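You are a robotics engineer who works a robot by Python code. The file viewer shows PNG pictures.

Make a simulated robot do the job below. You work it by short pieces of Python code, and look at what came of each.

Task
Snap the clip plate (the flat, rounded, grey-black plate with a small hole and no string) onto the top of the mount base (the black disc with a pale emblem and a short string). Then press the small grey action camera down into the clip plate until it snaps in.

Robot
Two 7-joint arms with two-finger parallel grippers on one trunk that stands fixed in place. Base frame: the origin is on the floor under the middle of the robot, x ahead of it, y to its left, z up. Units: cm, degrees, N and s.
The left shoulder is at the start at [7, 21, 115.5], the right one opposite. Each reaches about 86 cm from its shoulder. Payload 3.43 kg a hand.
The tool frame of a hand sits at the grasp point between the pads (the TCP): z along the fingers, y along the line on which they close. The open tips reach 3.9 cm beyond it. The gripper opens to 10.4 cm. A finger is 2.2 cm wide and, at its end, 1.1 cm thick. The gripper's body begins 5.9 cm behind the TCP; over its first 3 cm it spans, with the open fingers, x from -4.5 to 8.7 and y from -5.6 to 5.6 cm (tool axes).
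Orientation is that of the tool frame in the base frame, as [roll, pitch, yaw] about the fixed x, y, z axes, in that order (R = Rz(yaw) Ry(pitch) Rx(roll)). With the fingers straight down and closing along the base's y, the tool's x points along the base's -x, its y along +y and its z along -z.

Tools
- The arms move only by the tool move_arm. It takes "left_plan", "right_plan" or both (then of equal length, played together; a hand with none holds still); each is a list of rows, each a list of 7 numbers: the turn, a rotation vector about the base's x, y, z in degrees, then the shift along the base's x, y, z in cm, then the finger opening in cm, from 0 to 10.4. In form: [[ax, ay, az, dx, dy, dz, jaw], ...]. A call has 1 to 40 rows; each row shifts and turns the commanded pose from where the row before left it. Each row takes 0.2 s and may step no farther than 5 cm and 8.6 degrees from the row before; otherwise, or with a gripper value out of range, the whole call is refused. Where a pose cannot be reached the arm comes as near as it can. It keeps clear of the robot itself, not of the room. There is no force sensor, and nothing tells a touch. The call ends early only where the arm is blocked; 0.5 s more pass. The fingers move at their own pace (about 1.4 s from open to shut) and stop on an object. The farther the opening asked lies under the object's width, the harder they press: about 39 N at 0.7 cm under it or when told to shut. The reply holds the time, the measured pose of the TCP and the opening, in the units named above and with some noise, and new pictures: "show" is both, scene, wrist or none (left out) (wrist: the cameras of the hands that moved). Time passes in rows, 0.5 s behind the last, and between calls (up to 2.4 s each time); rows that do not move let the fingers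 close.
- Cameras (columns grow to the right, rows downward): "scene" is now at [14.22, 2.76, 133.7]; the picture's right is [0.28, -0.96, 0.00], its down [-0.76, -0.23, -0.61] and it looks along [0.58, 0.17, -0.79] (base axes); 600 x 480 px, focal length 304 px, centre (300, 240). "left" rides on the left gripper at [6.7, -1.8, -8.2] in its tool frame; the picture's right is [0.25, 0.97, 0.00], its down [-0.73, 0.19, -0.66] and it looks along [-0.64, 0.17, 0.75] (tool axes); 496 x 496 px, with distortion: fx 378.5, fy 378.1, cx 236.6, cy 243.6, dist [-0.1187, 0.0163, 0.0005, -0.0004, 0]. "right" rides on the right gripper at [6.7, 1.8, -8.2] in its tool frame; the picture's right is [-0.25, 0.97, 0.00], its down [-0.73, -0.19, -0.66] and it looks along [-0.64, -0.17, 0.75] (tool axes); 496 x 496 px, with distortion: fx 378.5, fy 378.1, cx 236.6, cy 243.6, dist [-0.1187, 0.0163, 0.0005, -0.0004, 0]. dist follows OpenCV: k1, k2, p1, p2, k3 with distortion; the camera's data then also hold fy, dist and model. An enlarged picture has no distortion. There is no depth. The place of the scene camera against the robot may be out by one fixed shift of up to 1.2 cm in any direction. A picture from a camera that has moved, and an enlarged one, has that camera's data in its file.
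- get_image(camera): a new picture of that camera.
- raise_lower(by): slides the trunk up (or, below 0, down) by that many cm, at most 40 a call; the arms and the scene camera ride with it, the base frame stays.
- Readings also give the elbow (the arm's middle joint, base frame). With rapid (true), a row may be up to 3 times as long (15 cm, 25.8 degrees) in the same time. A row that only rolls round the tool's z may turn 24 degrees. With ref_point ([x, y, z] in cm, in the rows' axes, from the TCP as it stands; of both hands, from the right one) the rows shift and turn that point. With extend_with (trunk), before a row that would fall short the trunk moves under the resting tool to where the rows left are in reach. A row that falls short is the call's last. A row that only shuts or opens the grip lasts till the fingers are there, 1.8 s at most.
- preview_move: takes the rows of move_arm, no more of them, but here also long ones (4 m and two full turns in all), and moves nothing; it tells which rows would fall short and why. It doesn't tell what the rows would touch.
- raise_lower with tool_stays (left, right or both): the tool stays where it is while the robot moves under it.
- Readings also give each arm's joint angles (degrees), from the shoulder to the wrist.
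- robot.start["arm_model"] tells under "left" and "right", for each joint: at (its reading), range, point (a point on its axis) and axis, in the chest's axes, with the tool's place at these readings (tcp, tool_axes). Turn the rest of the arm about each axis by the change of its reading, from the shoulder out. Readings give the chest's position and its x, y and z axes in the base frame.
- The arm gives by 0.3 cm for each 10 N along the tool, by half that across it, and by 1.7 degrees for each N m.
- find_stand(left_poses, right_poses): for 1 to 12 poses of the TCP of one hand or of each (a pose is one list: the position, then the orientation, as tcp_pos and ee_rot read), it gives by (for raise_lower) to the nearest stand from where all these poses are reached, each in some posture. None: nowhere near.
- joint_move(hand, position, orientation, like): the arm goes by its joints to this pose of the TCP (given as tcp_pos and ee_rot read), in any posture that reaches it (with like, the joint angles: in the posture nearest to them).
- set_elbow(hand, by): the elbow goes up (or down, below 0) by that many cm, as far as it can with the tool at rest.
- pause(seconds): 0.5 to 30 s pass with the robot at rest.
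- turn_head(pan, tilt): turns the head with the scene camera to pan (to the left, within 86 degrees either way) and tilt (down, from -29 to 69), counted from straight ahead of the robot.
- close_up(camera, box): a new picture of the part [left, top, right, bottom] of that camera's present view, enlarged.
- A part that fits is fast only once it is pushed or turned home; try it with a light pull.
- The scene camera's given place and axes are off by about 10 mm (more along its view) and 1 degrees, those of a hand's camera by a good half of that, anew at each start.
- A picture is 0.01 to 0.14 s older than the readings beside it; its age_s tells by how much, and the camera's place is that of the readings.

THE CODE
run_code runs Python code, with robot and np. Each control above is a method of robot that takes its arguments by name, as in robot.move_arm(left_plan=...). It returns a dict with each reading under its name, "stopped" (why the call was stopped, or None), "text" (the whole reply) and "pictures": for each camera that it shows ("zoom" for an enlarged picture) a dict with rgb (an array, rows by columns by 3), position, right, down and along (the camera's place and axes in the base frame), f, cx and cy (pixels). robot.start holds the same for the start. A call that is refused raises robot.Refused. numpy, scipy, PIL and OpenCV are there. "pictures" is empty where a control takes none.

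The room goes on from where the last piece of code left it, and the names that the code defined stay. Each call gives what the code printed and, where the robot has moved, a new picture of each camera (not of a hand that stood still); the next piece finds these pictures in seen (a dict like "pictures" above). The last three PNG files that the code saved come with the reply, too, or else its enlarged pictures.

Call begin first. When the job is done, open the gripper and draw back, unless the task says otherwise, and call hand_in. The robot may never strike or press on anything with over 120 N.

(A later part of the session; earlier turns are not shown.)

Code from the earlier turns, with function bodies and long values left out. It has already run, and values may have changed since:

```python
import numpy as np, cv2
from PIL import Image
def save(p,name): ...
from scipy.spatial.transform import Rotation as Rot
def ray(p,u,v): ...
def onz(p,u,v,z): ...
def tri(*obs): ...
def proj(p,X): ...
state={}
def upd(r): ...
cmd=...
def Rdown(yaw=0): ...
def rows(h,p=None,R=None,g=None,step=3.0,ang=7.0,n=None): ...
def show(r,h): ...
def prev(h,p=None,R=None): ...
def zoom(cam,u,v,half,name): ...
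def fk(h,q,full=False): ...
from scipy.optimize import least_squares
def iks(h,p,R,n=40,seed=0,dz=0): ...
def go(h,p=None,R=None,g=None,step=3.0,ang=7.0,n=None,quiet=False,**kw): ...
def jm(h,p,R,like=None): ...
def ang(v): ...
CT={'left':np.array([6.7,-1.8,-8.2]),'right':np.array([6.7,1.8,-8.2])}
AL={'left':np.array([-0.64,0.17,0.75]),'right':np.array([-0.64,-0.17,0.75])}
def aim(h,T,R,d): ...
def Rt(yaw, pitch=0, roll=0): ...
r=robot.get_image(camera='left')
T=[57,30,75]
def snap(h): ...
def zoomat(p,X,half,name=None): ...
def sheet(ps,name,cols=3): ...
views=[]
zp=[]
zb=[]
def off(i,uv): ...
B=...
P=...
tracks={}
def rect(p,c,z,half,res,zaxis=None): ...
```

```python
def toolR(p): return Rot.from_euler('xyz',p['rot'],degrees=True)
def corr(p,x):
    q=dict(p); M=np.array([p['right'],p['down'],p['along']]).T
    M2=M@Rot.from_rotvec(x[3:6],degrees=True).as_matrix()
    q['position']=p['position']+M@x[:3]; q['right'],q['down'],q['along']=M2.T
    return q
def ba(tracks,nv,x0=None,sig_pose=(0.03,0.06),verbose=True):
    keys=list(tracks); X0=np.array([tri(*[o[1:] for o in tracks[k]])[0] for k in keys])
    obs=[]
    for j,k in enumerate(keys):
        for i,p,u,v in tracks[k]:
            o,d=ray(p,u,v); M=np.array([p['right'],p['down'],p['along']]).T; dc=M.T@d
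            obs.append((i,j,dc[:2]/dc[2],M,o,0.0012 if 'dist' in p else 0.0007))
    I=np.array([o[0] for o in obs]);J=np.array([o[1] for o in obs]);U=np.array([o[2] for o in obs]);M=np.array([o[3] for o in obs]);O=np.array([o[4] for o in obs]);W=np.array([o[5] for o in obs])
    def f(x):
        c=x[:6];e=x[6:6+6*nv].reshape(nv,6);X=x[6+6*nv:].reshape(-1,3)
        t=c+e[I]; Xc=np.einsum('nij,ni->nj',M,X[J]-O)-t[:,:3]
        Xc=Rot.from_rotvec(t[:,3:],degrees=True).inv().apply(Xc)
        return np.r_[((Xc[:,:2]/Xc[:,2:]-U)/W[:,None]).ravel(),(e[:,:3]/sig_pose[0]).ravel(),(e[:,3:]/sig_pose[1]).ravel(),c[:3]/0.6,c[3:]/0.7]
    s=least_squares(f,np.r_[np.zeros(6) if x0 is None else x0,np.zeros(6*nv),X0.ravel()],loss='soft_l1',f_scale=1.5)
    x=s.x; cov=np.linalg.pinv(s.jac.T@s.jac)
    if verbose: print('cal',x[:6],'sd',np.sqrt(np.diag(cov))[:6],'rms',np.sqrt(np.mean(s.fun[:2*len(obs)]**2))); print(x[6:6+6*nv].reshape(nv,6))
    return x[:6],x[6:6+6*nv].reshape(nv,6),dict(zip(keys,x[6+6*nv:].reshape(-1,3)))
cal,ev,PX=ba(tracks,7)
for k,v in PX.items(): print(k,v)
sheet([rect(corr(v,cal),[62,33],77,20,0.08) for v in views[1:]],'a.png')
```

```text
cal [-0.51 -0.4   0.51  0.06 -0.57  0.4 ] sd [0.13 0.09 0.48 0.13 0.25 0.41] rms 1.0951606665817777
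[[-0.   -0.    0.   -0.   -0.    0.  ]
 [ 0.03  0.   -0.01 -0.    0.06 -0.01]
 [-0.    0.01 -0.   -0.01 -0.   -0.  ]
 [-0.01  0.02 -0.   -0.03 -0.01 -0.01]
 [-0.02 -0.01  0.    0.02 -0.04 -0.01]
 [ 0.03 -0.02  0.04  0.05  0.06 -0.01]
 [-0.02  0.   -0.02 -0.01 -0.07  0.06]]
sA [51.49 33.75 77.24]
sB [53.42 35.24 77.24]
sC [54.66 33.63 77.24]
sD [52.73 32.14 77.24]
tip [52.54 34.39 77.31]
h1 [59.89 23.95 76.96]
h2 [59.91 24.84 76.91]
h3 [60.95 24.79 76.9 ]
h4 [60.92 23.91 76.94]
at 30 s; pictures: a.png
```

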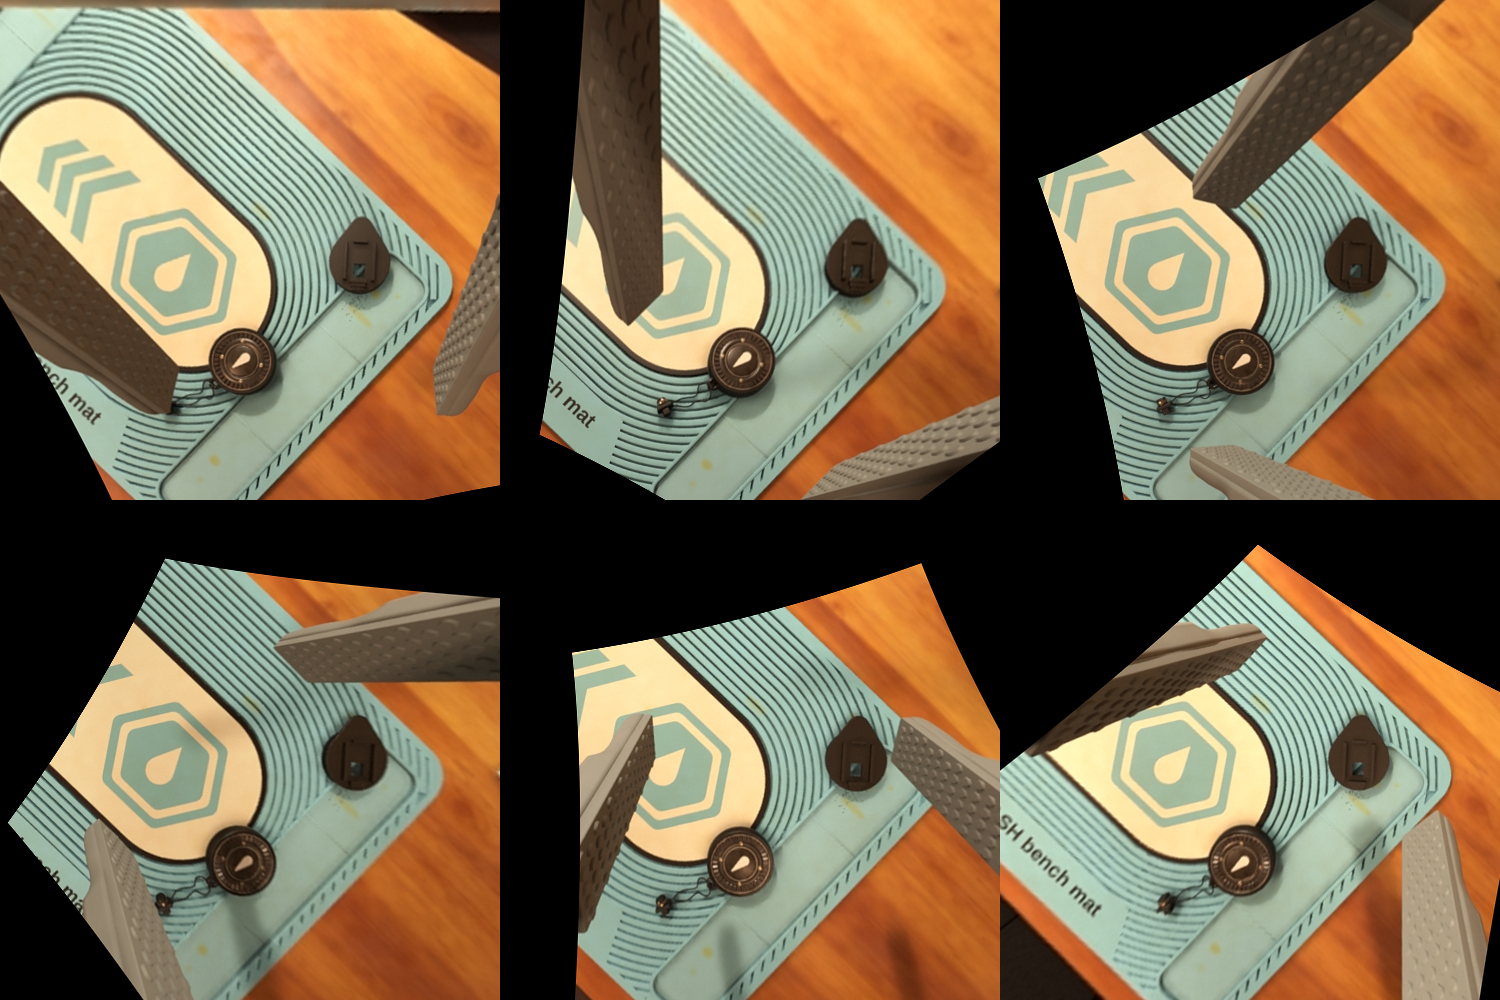

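```python
T=[57,29,77]
def chk(h,p,R):
    rw,_,_,_=rows(h,p,R,None,3,7)
    t=robot.preview_move(**{h+'_plan':rw[:40]})['text']; return t
res=[]
for yaw,pit,rol,d in [(-180,40,0,30),(-135,15,-30,30),(-90,15,30,30),(-45,42,0,30),(-30,-22,0,34)]:
    R=Rt(yaw,pit,rol); p=aim('left',T,R,d)
    p[2]=max(p[2],89)
    t=chk('left',p,R); print(yaw,pit,rol,p,t)
    if 'every row' not in t: continue
    go('left',p,R)
    v=snap('left'); views.append(v); vc=corr(v,cal)
    def zz(X):
        u,w=proj(vc,X)[0]; half=55
        u=int(np.clip(u,half,495-half)); w=int(np.clip(w,half,495-half))
        z=dict(robot.close_up(camera='left',box=[u-half,w-half,u+half,w+half])['pictures']['zoom']); z.update(tcp=v['tcp'],rot=v['rot'],h='left'); return z
    zp.append(zz([61.6,24.4,77])); zb.append(zz([53.1,33.7,77]))
sheet(views[7:],'a.png'); sheet(zp[6:],'b.png'); sheet(zb[6:],'c.png')
```

```text
-180 40 0 [57.38 32.3  95.99] every row is in reach
left pos [57.45, 32.34, 96.05] rot [179.7, -40.0, 0.2] gap 10.41 J [112.7, 59.7, -116.0, 116.8, -55.3, -25.4, -38.8] stopped None
-135 15 -30 [56.5  42.65 90.6 ] every row is in reach
left pos [56.62, 42.98, 90.44] rot [150.0, -14.7, 45.2] gap 10.41 J [103.3, 71.8, -112.4, 96.0, -46.6, 1.0, -24.1] stopped None
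-90 15 30 [61.29 37.44 93.79] left hand would fall short: row 9, 10, 11, 12 (row 9: joint 3, 5 at its end (1 is at the shoulder); short by 0.3 cm and 3.0 degrees; another posture of the arm reaches the last pose; with extend_with the robot looks for a place from which the rows are in reach)
-45 42 0 [54.86 26.47 95.99] left hand would fall short: row 14, 15, 16 (row 14: joint 3, 5 at its end (1 is at the shoulder); short by 1.0 cm and 6.0 degrees; another posture of the arm reaches the last pose; with extend_with the robot looks for a place from which the rows are in reach)
-30 -22 0 [37.3  35.78 89.  ] every row is in reach
left pos [37.33, 35.9, 88.89] rot [179.9, 21.8, 149.9] gap 10.41 J [106.2, 86.7, -107.9, 135.8, -67.3, -7.7, 107.2] stopped None
at 39 s; pictures: scene, left, a.png, b.png, c.png
```

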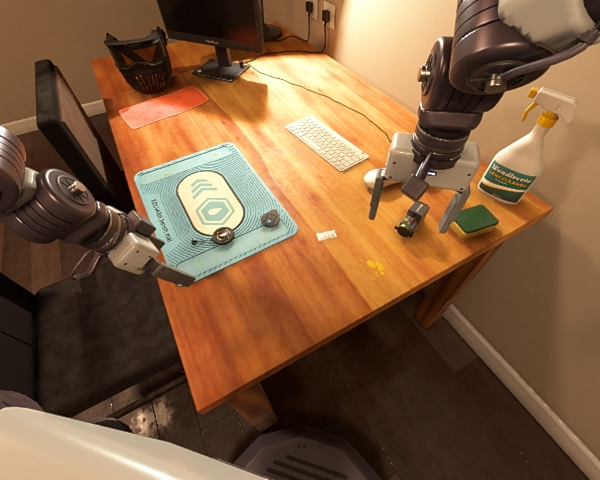

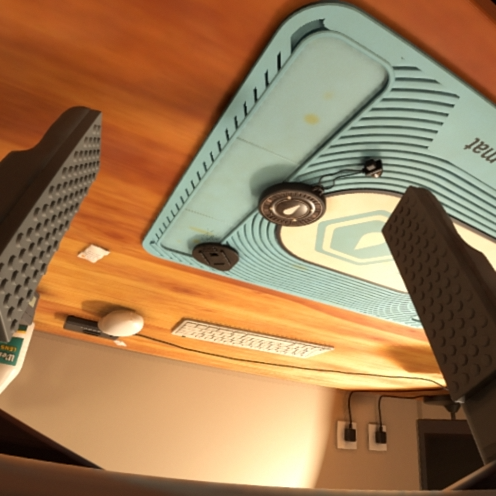

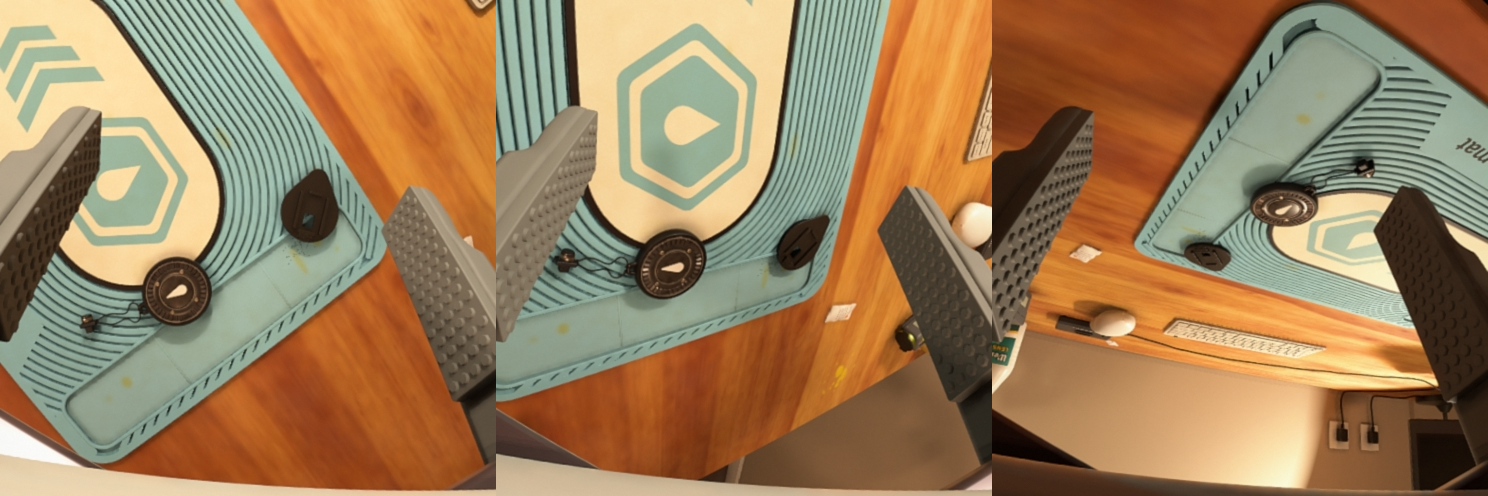

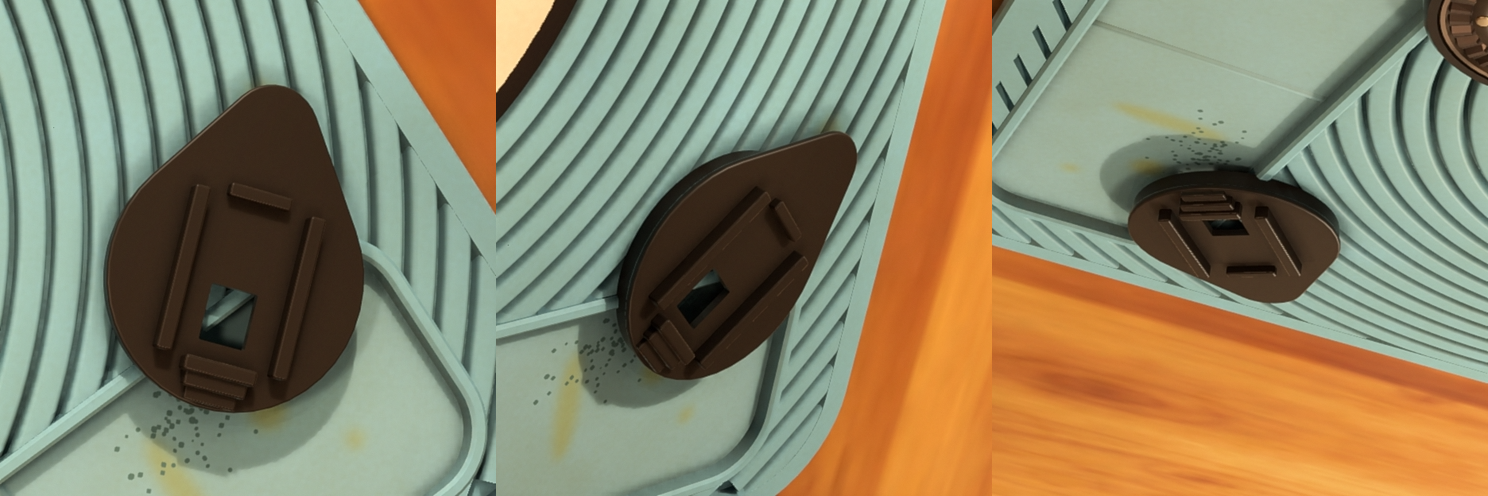

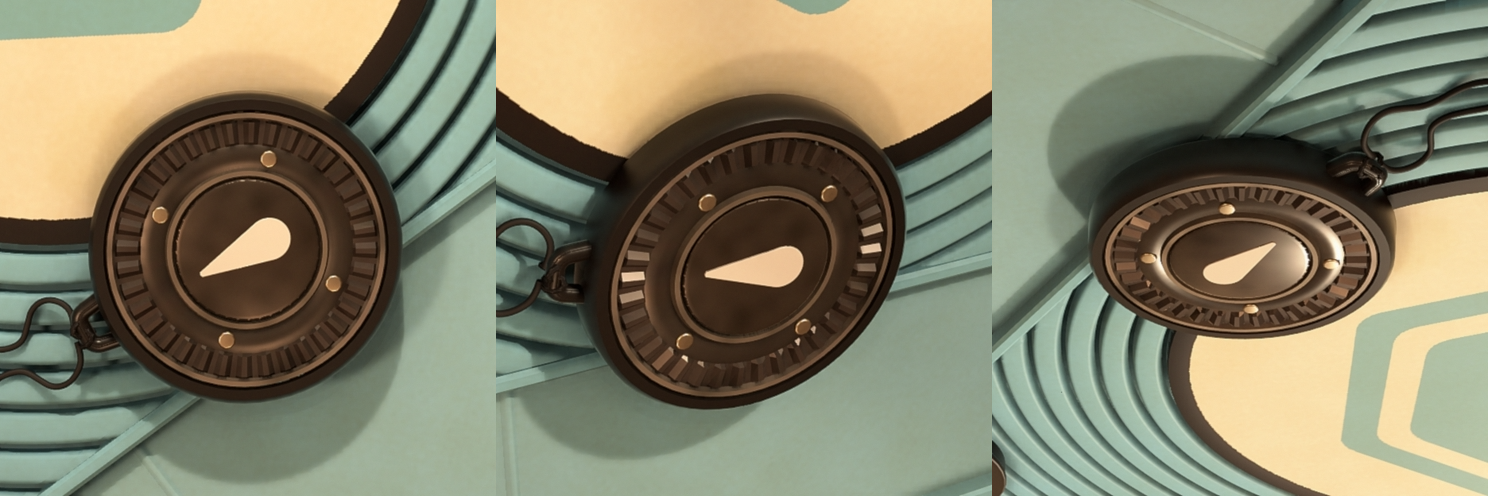

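```python
B2={'sA':[(227,340),(684,341),(1227,209)],'sB':[(160,215),(707,203),(1332,264)],'sC':[(268,159),(828,193),(1251,309)],'sD':[(333,284),(802,327),(1148,258)],'tip':[(200,276),(704,275),(1276,243)]}
P2={'h1':[(244,350),(696,321),(1209,222)],'h2':[(199,340),(677,301),None],'h3':[(211,284),(714,269),(1248,234)],'h4':[(256,294),(729,290),(1216,235)]}
for k,l in B2.items(): tracks[k]+=[(i+7,zb[i+6],*off(i,uv)) for i,uv in enumerate(l) if uv]
for k,l in P2.items(): tracks[k]+=[(i+7,zp[i+6],*off(i,uv)) for i,uv in enumerate(l) if uv]
cal,ev,PX=ba(tracks,10)
for k,v in PX.items(): print(k,v)
# auto matches on the mat
def automatch(views,cals,c,z,half,res,ref,npts=60,w=14,s=8,thr=0.85):
    cv_=[corr(v,x) for v,x in zip(views,cals)]
    ims=[cv2.cvtColor(rect(v,c,z,half,res),cv2.COLOR_RGB2GRAY) for v in cv_]; n=ims[0].shape[0]
    pts=cv2.goodFeaturesToTrack(ims[ref],npts,0.02,16,blockSize=9)[:,0]; out={}
    for j,(u,v) in enumerate(pts.astype(int)):
        if min(u,v)<w+s or max(u,v)>=n-w-s: continue
        tp=ims[ref][v-w:v+w+1,u-w:u+w+1]
        if (tp<2).any(): continue
        t=[]
        for i,im in enumerate(ims):
            m=cv2.matchTemplate(im[v-w-s:v+w+s+1,u-w-s:u+w+s+1],tp,cv2.TM_CCOEFF_NORMED); _,mx,_,(a,b)=cv2.minMaxLoc(m)
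            if mx<thr or not(0<a<2*s and 0<b<2*s): continue
            da=(m[b,a-1]-m[b,a+1])/(2*(m[b,a-1]+m[b,a+1]-2*mx)); db=(m[b-1,a]-m[b+1,a])/(2*(m[b-1,a]+m[b+1,a]-2*mx))
            uu=u+a-s+da; vv=v+b-s+db
            X=[c[0]-(vv-n/2+.5)*res,c[1]-(uu-n/2+.5)*res,z]
            t.append((i,views[i],*proj(cv_[i],X)[0]))
        if len(t)>=4: out['m%d'%j]=t
    return out
mt=automatch(views,[cal+e for e in ev],[60,33],76,20,0.08,7,npts=120)
print(len(mt))
cal,ev,PX=ba({**tracks,**mt},10,x0=cal)
for k,v in PX.items(): print(k,v)
```

```text
cal [-0.61 -0.44  0.69 -0.   -0.39  0.06] sd [0.09 0.06 0.26 0.1  0.16 0.27] rms 1.3001983884892057
[[-0.    0.    0.   -0.    0.   -0.  ]
 [ 0.04  0.01 -0.02 -0.02  0.07 -0.03]
 [-0.01  0.    0.   -0.    0.01 -0.01]
 [-0.01  0.02 -0.   -0.03 -0.   -0.05]
 [-0.03 -0.01 -0.    0.02 -0.05 -0.01]
 [ 0.03 -0.01  0.03  0.03  0.05 -0.03]
 [-0.03  0.01 -0.01 -0.03 -0.07  0.05]
 [ 0.04  0.01 -0.   -0.02  0.09 -0.01]
 [-0.01 -0.09  0.01  0.04 -0.03  0.06]
 [-0.01  0.01  0.    0.01 -0.05  0.03]]
sA [51.48 33.7  77.21]
sB [53.39 35.19 77.21]
sC [54.64 33.6  77.21]
sD [52.73 32.11 77.22]
tip [52.52 34.35 77.28]
h1 [59.92 24.03 76.95]
h2 [59.93 24.9  76.88]
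h3 [60.95 24.85 76.89]
h4 [60.94 23.99 76.91]
44
cal [-0.58 -0.41  0.57 -0.01 -0.4   0.18] sd [0.04 0.03 0.1  0.04 0.08 0.14] rms 2.3306499828996645
[[ 0.02  0.    0.   -0.    0.06  0.04]
 [ 0.06 -0.01  0.04  0.03  0.01 -0.03]
 [-0.03  0.01  0.06  0.01 -0.02  0.02]
 [-0.04  0.03 -0.02  0.    0.01 -0.01]
 [-0.04  0.   -0.02 -0.   -0.06 -0.04]
 [ 0.06 -0.03 -0.    0.01  0.01 -0.09]
 [-0.02  0.02 -0.01 -0.   -0.03  0.03]
 [ 0.04  0.    0.02 -0.06  0.13  0.  ]
 [-0.01 -0.08 -0.01  0.05  0.01  0.07]
 [-0.01  0.01 -0.02 -0.04 -0.14 -0.01]]
sA [51.46 33.7  77.29]
sB [53.38 35.19 77.28]
sC [54.63 33.59 77.28]
sD [52.71 32.09 77.29]
tip [52.5  34.34 77.35]
h1 [59.91 23.98 77.03]
h2 [59.91 24.86 76.95]
h3 [60.94 24.8  76.96]
h4 [60.92 23.94 76.98]
m1 [53.36 33.22 77.24]
m7 [53.17 36.56 76.49]
m12 [64.93 24.43 76.56]
m15 [50.57 36.01 76.52]
m16 [52.38 34.44 77.23]
m17 [55.17 31.9  76.51]
m18 [51.36 37.21 76.52]
m19 [59.06 26.05 76.46]
m20 [58.31 18.44 76.4 ]
m21 [43.05 40.96 76.4 ]
m23 [63.96 25.51 76.49]
m26 [49.23 38.92 76.49]
m27 [53.8  30.73 76.51]
m29 [62.56 26.54 76.48]
m30 [47.15 43.62 76.03]
m33 [61.5  21.46 76.45]
m36 [45.64 44.1  76.22]
m37 [53.78 35.41 76.72]
m38 [48.24 28.44 76.44]
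m39 [50.92 25.83 76.44]
m40 [49.86 37.6  76.5 ]
m41 [58.07 26.89 76.39]
m42 [51.87 24.95 76.46]
m43 [45.8  38.54 76.38]
m44 [44.46 31.85 76.45]
m45 [44.47 39.86 76.41]
m46 [55.52 21.51 76.34]
m47 [46.44 30.1  76.44]
m49 [41.98 34.36 76.46]
m50 [49.56 34.95 76.45]
m51 [60.05 40.83 76.56]
m53 [47.3  37.09 76.39]
m54 [56.43 20.67 76.44]
m55 [49.34 27.09 76.45]
m56 [53.6  23.21 76.46]
m62 [61.65 38.53 76.42]
m65 [68.   42.49 76.4 ]
m67 [48.57 35.96 76.4 ]
m74 [65.38 22.53 76.4 ]
m76 [60.46 19.54 76.41]
m77 [66.67 45.99 76.34]
m78 [62.65 19.69 76.39]
m79 [55.99 28.79 76.36]
m81 [64.41 21.5  76.33]
at 39 s; pictures: none, as the robot has not moved
```

```python
CAL={'left':cal,'right':np.zeros(6)}
def C(p): return corr(p,CAL[p['h']])
def grid(im,c,half,res,step=1.0):
    im=im.copy(); n=im.shape[0]
    for x in np.arange(np.ceil(c[0]-half),c[0]+half,step):
        v=int(round((c[0]-x)/res+n/2-.5)); cv2.line(im,(0,v),(12,v),(255,0,0),1); cv2.putText(im,'%g'%x,(14,v+4),0,0.4,(255,0,0))
    for y in np.arange(np.ceil(c[1]-half),c[1]+half,step):
        u=int(round((c[1]-y)/res+n/2-.5)); cv2.line(im,(u,0),(u,12),(255,0,0),1); cv2.putText(im,'%g'%y,(u-8,24),0,0.4,(255,0,0))
    return im
def bright(im,g=0.55): return (255*(im/255.)**g).astype('u1')
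c=[61.8,24.4]
ims=[grid(bright(rect(corr(zp[i],cal+ev[i+1]),c,76.98,4,0.016)),c,4,0.016) for i in (0,2,6)]
c2=[53.05,33.64]
ims+=[grid(bright(rect(corr(zb[i],cal+ev[i+1]),c2,77.3,4,0.016)),c2,4,0.016) for i in (0,2,6)]
sheet(ims,'a.png')
sheet([bright(zp[7]['rgb']),bright(zp[8]['rgb']),bright(zp[3]['rgb']),bright(zb[7]['rgb']),bright(zb[8]['rgb']),bright(zb[3]['rgb'])],'b.png')
```

```text
at 39 s; pictures: a.png, b.png
```

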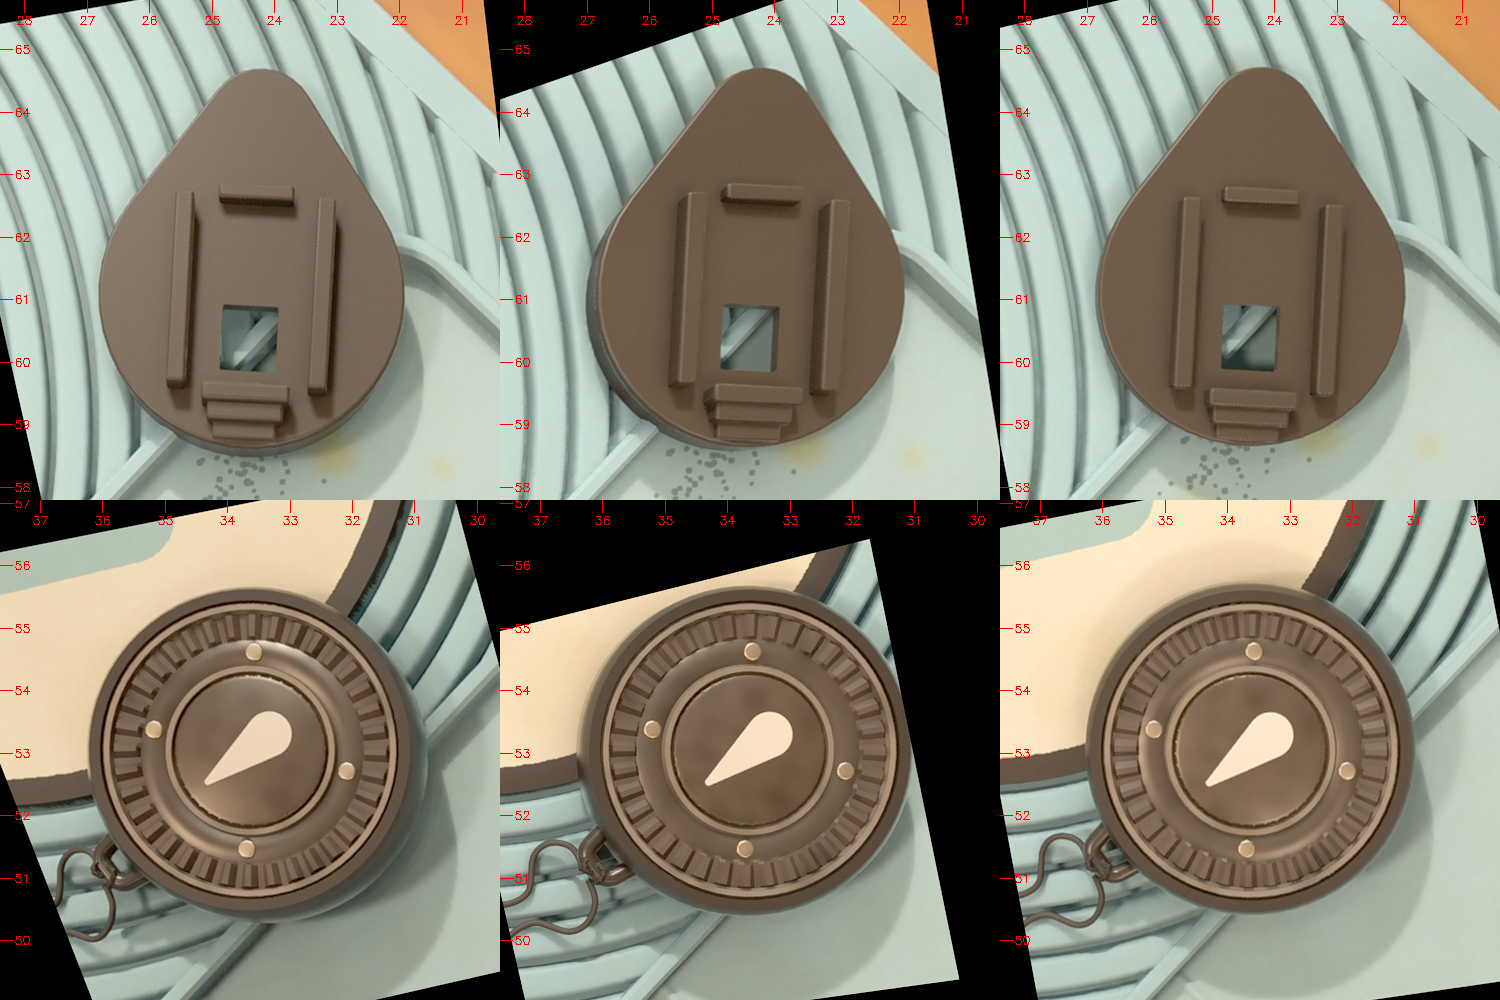

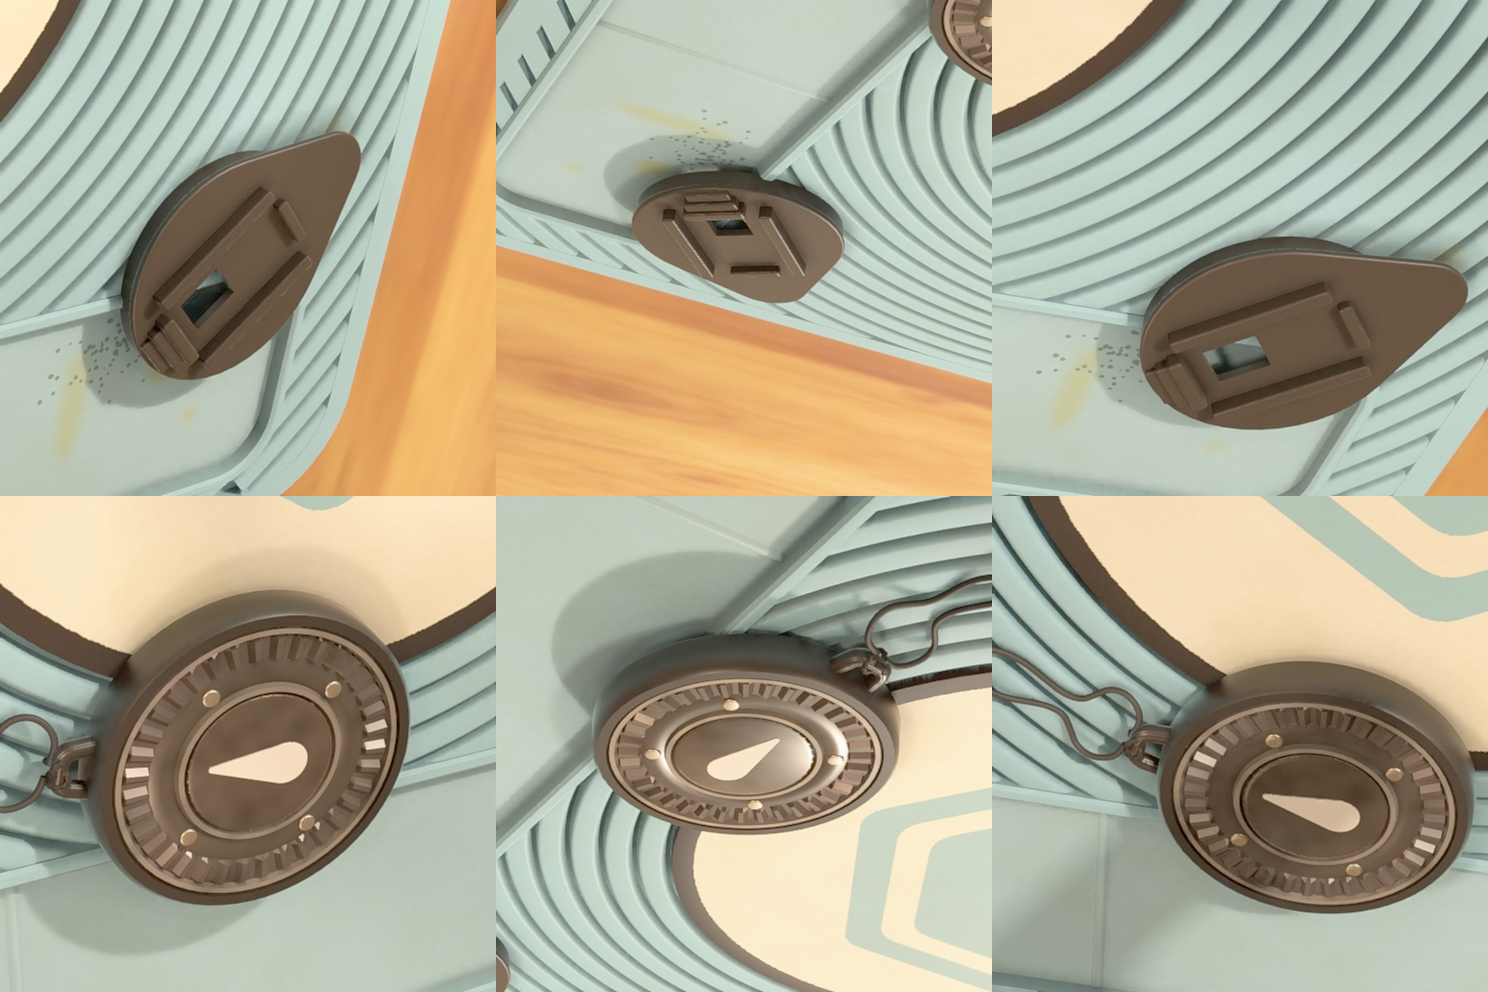

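```python
PC=np.array([61.08,24.37]); BC=np.array([53.05,33.64])
go('left',[48,30,94],Rt(-15,0))
go('left',[*PC,87],Rt(-2.5),g=7.0)
v=snap('left'); vc=C(v)
def tool2base(p,X): return p['tcp']+toolR(p).apply(X)
def mark(p,X,im=None,col=(255,0,0),sc=1):
    im=(p['rgb'] if im is None else im).copy()
    for u,w in proj(p,X): cv2.circle(im,(int(round(u*sc)),int(round(w*sc))),2,col,-1)
    return im
def big(im,s=2): return cv2.resize(im,None,fx=s,fy=s,interpolation=cv2.INTER_CUBIC)
g=state['left_finger_gap']/2
F=[[sx*1.1,sy*g,z] for sx in(-1,1) for sy in(-1,1) for z in (3.9,0)]
im=mark(vc,tool2base(v,F),big(bright(v['rgb'],0.7)),sc=2)
th=np.radians(np.arange(0,360,15))
def circ(c,r,z): return np.c_[c[0]+r*np.cos(th),c[1]+r*np.sin(th),np.full(len(th),z)]
im=mark(vc,circ(PC,2.44,76.98),im,(0,255,0),2)
Image.fromarray(im).save('a.png')
```

```text
left pos [48.16, 30.0, 94.12] rot [-179.9, -0.2, 165.1] gap 10.41 J [117.8, 46.3, -120.6, 107.9, -75.1, 14.9, 133.5] stopped None
left pos [61.5, 24.33, 87.06] rot [179.8, -0.2, 177.4] gap 7.0 J [102.0, 23.4, -122.3, 66.8, -68.6, 20.6, 131.6] stopped None
at 43 s; pictures: scene, left, a.png
```

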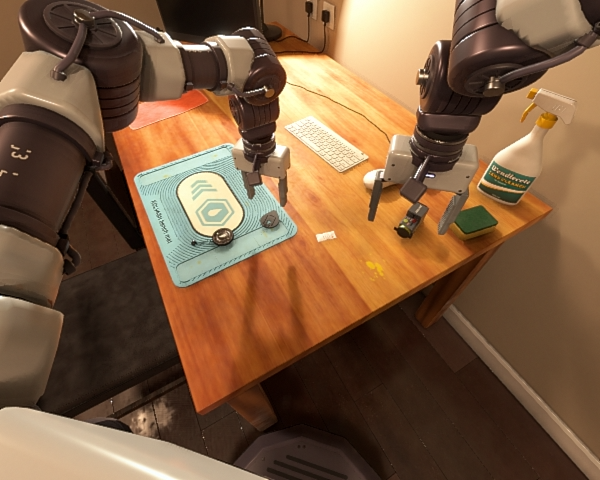

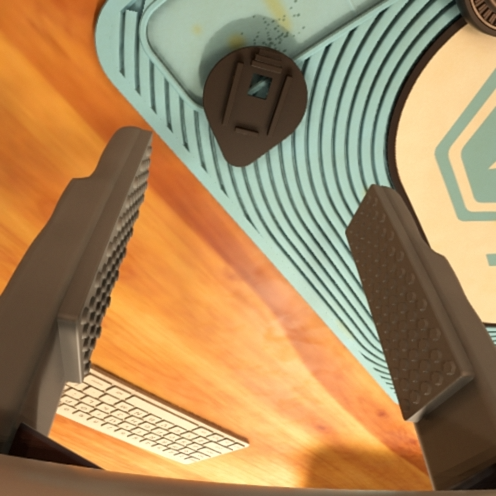

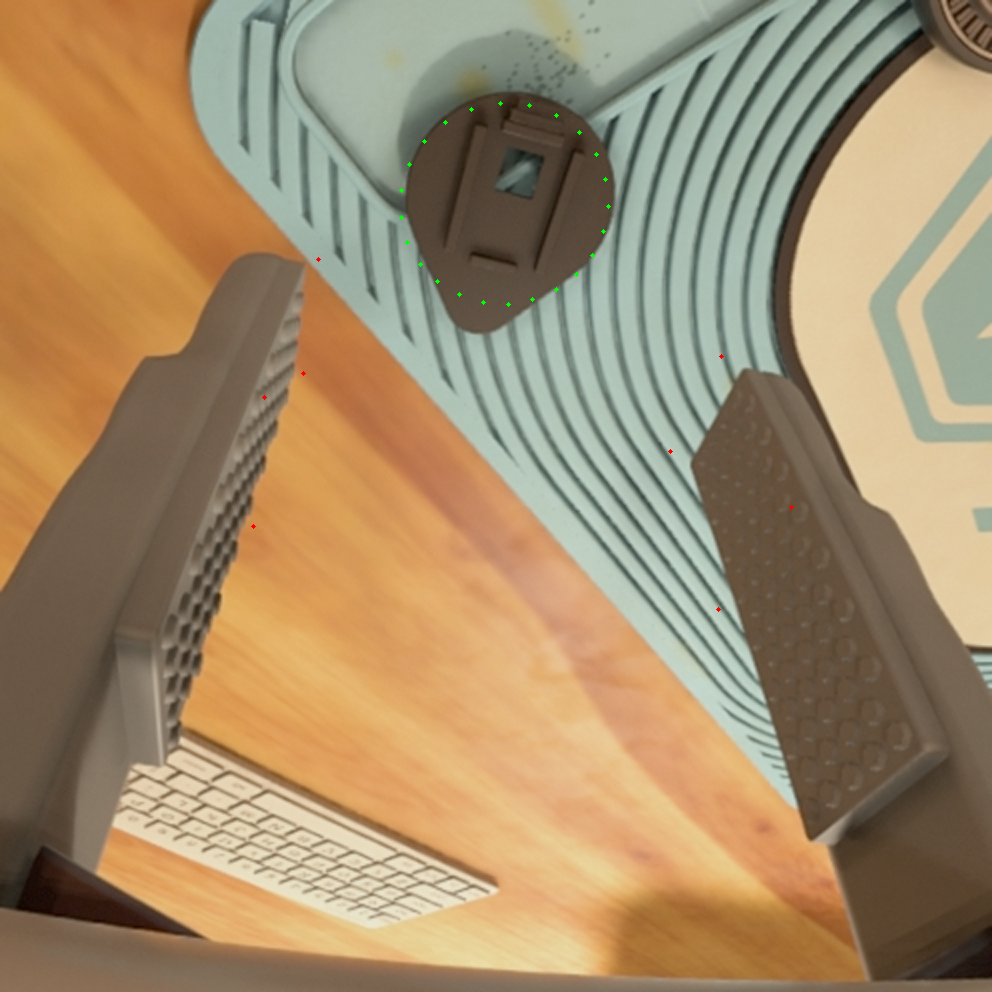

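```python
fv=[]
for g in (10.4,7.0,4.9,2.5,0.0):
    go('left',g=g,quiet=True); v=snap('left'); v['gap']=float(state['left_finger_gap']); fv.append(v); print(v['gap'],v['tcp'])
sheet([big(bright(v['rgb'],0.7)[80:328,40:440],2) for v in fv],'a.png',2)
go('left',g=7.0)
```

```text
10.41 [61.47 24.47 87.  ]
7.0 [61.43 24.49 86.99]
4.88 [61.42 24.42 86.98]
2.47 [61.48 24.46 86.97]
0.0 [61.47 24.34 87.03]
left pos [61.48, 24.34, 87.02] rot [-179.8, 0.0, 177.3] gap 7.03 J [102.0, 23.8, -122.1, 67.1, -68.5, 20.4, 131.4] stopped None
at 51 s; pictures: scene, a.png
```

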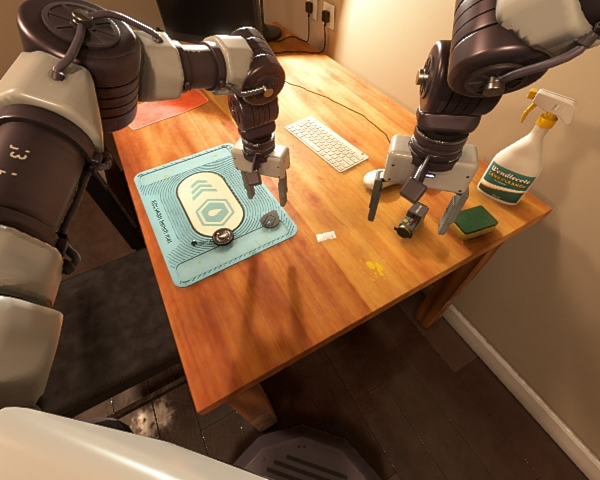

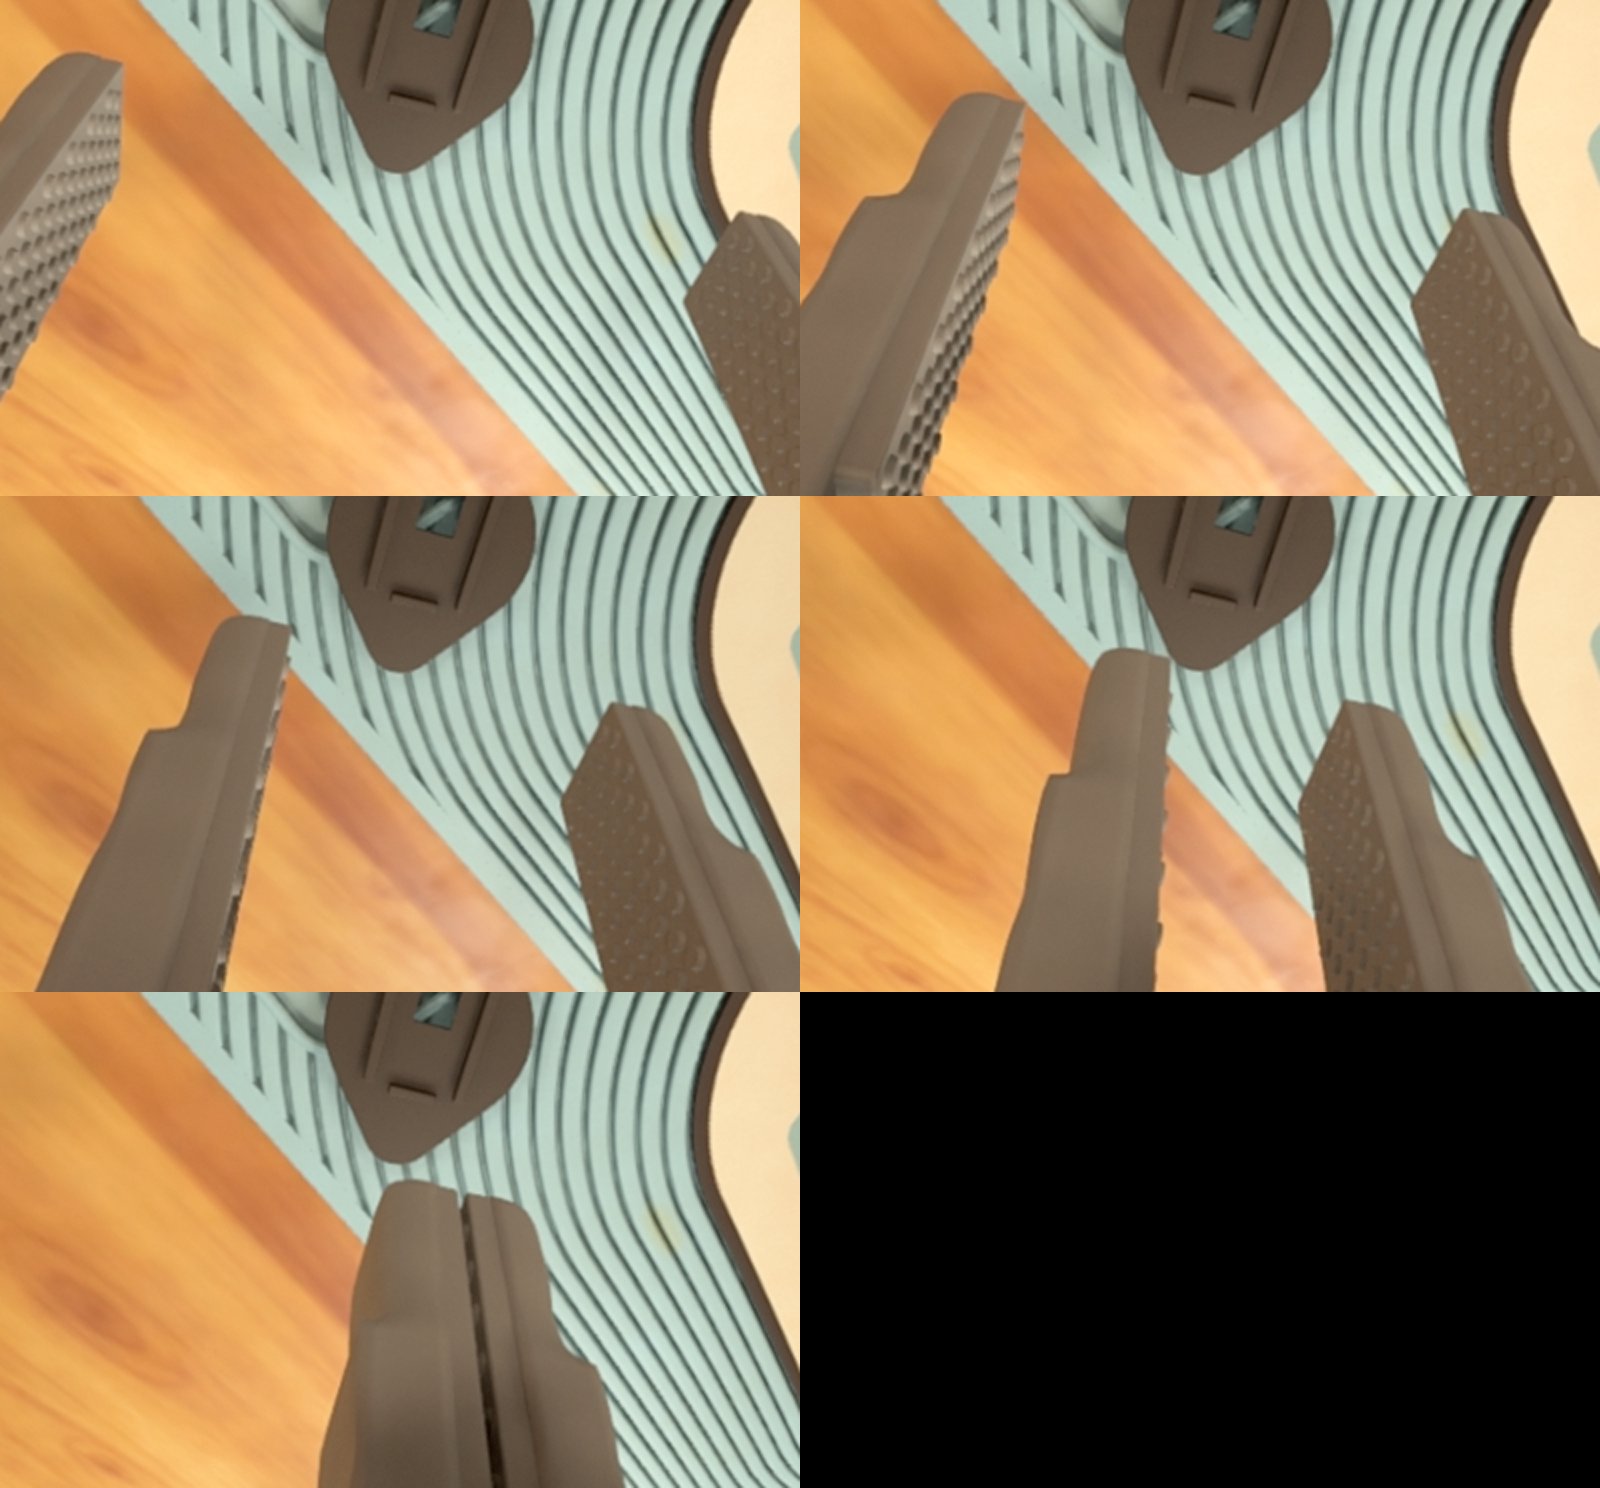

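```python
def totool(p):
    q=dict(p); Ri=toolR(p).inv()
    q['position']=Ri.apply(p['position']-p['tcp'])
    for k in('right','down','along'): q[k]=Ri.apply(p[k])
    return q
Lp=[(123,64),(1026,103),(291,627),(1170,658),(457,1192)]
Rp=[(740,211),(1465,209),(613,703),(1346,700),(467,1195)]
Rq=[(684,300),(1411,303),(561,802),(1299,805),None]
def o2(i,uv): return ((uv[0]-800*(i%2)+.5)/2-.5+40,(uv[1]-496*(i//2)+.5)/2-.5+80)
for i,v in enumerate(fv):
    t=totool(C(v)); g=v['gap']/2+0.09
    out=[]
    for uv,s in ((Lp[i],-1),(Rp[i],1),(Rq[i],1)):
        if uv is None: continue
        o,d=ray(t,*o2(i,uv)); out.append(o+d*(s*g-o[1])/d[1])
    # joint fit
    f=lambda x: np.r_[proj(t,[x[0],x[2]-g,x[1]])[0]-o2(i,Lp[i]),proj(t,[x[0],x[2]+g,x[1]])[0]-o2(i,Rp[i])]
    s=least_squares(f,[1,3.9,0]); print(v['gap'],out,'fit x,z,y0',s.x,s.fun)
print(t['position'])
```

```text
10.41 [array([ 1.22, -5.29,  3.4 ]), array([1.11, 5.29, 3.69]), array([-1.  ,  5.29,  3.69])] fit x,z,y0 [ 1.13  3.6  -0.05] [ 0.05 -0.23 -0.07  0.27]
7.0 [array([ 1.31, -3.59,  2.65]), array([1.11, 3.59, 3.02]), array([-1.01,  3.59,  3.06])] fit x,z,y0 [ 1.15  2.96 -0.04] [-0.07  0.34  0.1  -0.37]
4.88 [array([ 2.69, -2.53, -0.4 ]), array([1.12, 2.53, 2.61]), array([-1.02,  2.53,  2.67])] fit x,z,y0 [ 1.2   2.48 -0.07] [-0.05  0.24  0.06 -0.25]
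2.47 [array([ 0.83, -1.33,  2.78]), array([1.14, 1.33, 2.15]), array([-0.99,  1.32,  2.16])] fit x,z,y0 [ 1.27  1.93 -0.08] [-0.08  0.37  0.09 -0.39]
0.0 [array([ 1.51, -0.09,  1.27]), array([1.42, 0.09, 1.41])] fit x,z,y0 [0.18 3.6  0.56] [-0.04  0.18  0.04 -0.18]
[ 6.43 -2.19 -7.42]
at 51 s; pictures: none, as the robot has not moved
```

```python
def tipz(g): return float(np.interp(g,[0,2.47,4.88,7.0,10.4],[1.9,2.18,2.58,3.02,3.65]))
def meas(h,n=3):
    ps=[];rs=[]
    for i in range(n):
        upd(robot.pause(seconds=0.5)); ps.append(state[h+'_tcp_pos']); rs.append(state[h+'_ee_rot'])
    return np.mean(ps,0),Rot.from_euler('xyz',rs,degrees=True).mean()
def servo(h,p,R,it=3,tol=0.04,**kw):
    p=np.array(p,float)
    mp,mR=meas(h,1)
    go(h,cmd[h]['p']+p-mp,R*mR.inv()*cmd[h]['R'],quiet=True,**kw)
    for i in range(it):
        mp,mR=meas(h,2); e=p-mp; er=(R*mR.inv()).as_rotvec(degrees=True)
        if np.abs(e).max()<tol and np.abs(er).max()<0.3: break
        go(h,cmd[h]['p']+e,R*mR.inv()*cmd[h]['R'],quiet=True)
    mp,mR=meas(h,2); print('servo',mp,'err',p-mp,(R*mR.inv()).as_rotvec(degrees=True),'cmd',cmd[h]['p'])
go('left',g=5.9,quiet=True)
servo('left',[*PC,81.0],Rt(-2.5))
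v=snap('left')
def zoomX(v,X,half,name=None):
    u,w=proj(C(v),X)[0]; u=int(np.clip(u,half,496-half)); w=int(np.clip(w,half,496-half))
    z=dict(robot.close_up(camera=v['h'],box=[u-half,w-half,u+half,w+half])['pictures']['zoom']); z.update(tcp=v['tcp'],rot=v['rot'],h=v['h'])
    if name: Image.fromarray(z['rgb']).save(name)
    return z
z=zoomX(v,[61.5,24.4,77],130)
im=mark(C(z),circ(PC,2.44,76.98),bright(z['rgb']),(0,255,0))
c=[61.8,24.4]
sheet([im,grid(bright(rect(C(z),c,76.98,3.968,0.016)),c,3.968,0.016)],'a.png',2)
```

```text
servo [60.94 24.19 81.1 ] err [ 0.14  0.18 -0.1 ] [-0.2  -0.09 -0.2 ] cmd [60.78 24.22 81.01]
at 59 s; pictures: scene, left, a.png
```

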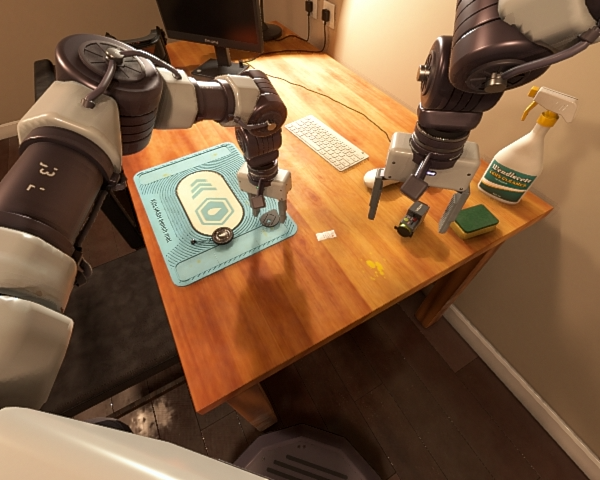

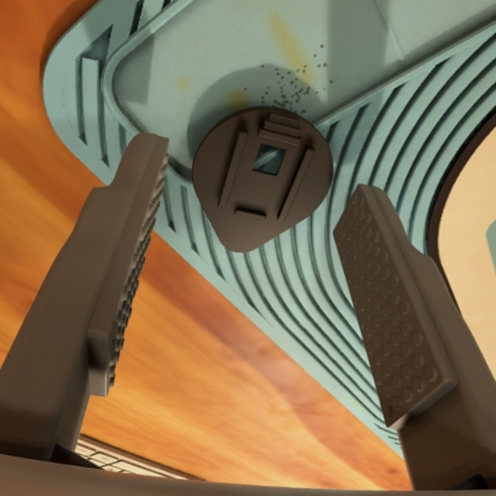

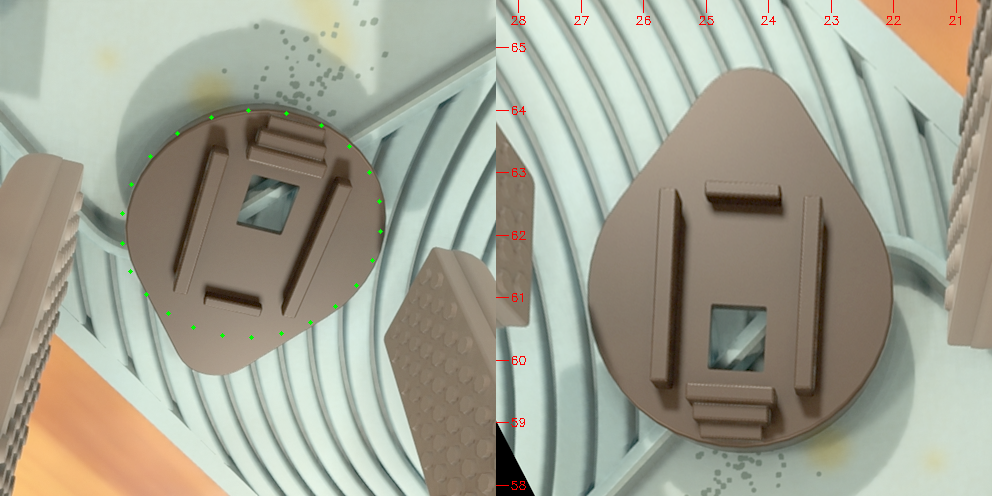

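```python
go('left',cmd['left']['p']+[0.08,0.15,-1.0],quiet=True); print(cmd['left']['p'],meas('left',2)[0])
for i in range(5):
    go('left',cmd['left']['p']+[0,0,-0.2],quiet=True); m=meas('left',2)[0]; print(cmd['left']['p'],m,'dz',round(m[2]-cmd['left']['p'][2],2),state['left_finger_gap'])
    if m[2]-cmd['left']['p'][2]>0.25: break
```

```text
[60.86 24.37 80.01] [61.08 24.34 80.1 ]
[60.86 24.37 79.81] [61.03 24.44 79.88] dz 0.07 5.94
[60.86 24.37 79.61] [61.   24.4  79.57] dz -0.04 5.94
[60.86 24.37 79.41] [61.07 24.5  79.54] dz 0.13 5.94
[60.86 24.37 79.21] [61.07 24.51 79.54] dz 0.33 5.94
at 66 s; pictures: scene, left
```

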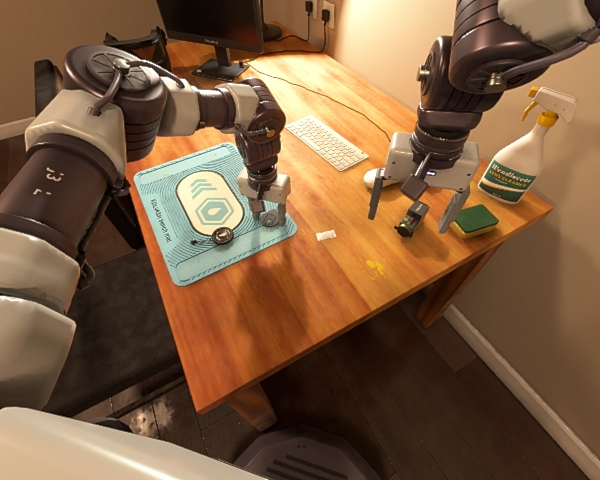

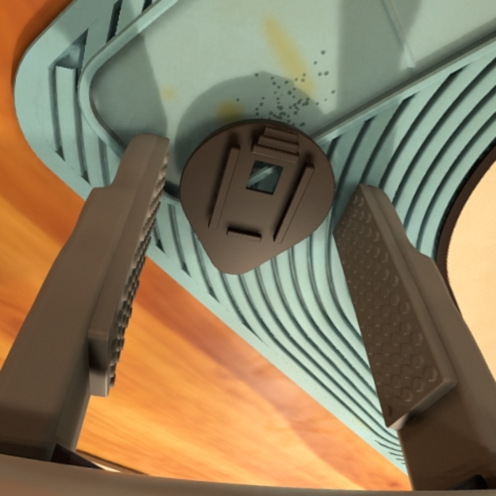

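```python
z=zoomX(snap('left'),[61.2,24.4,77],150); a=bright(z['rgb'])
go('left',cmd['left']['p']+[0,0,0.2],g=5.3); 
go('left',cmd['left']['p']+[0,0,-0.1],g=4.35); robot.pause(seconds=1)
print(meas('left'),state['left_finger_gap'])
v=snap('left'); z=zoomX(v,[61.2,24.4,77],150)
sheet([a,bright(z['rgb'])],'a.png',2)
```

```text
left pos [60.95, 24.45, 79.57] rot [-179.9, 0.1, 177.8] gap 5.13 J [94.7, 23.2, -123.9, 65.1, -61.8, 16.6, 132.7] stopped None
left pos [60.95, 24.4, 79.56] rot [-179.9, 0.0, 177.9] gap 5.03 J [94.6, 23.0, -123.9, 64.7, -61.8, 17.0, 132.5] stopped None
(array([60.96, 24.4 , 79.56]), Rotation.from_matrix(array([[-1.  ,  0.04, -0.  ],
                            [ 0.04,  1.  , -0.  ],
                            [-0.  , -0.  , -1.  ]]))) 5.03
at 71 s; pictures: scene, left, a.png
```

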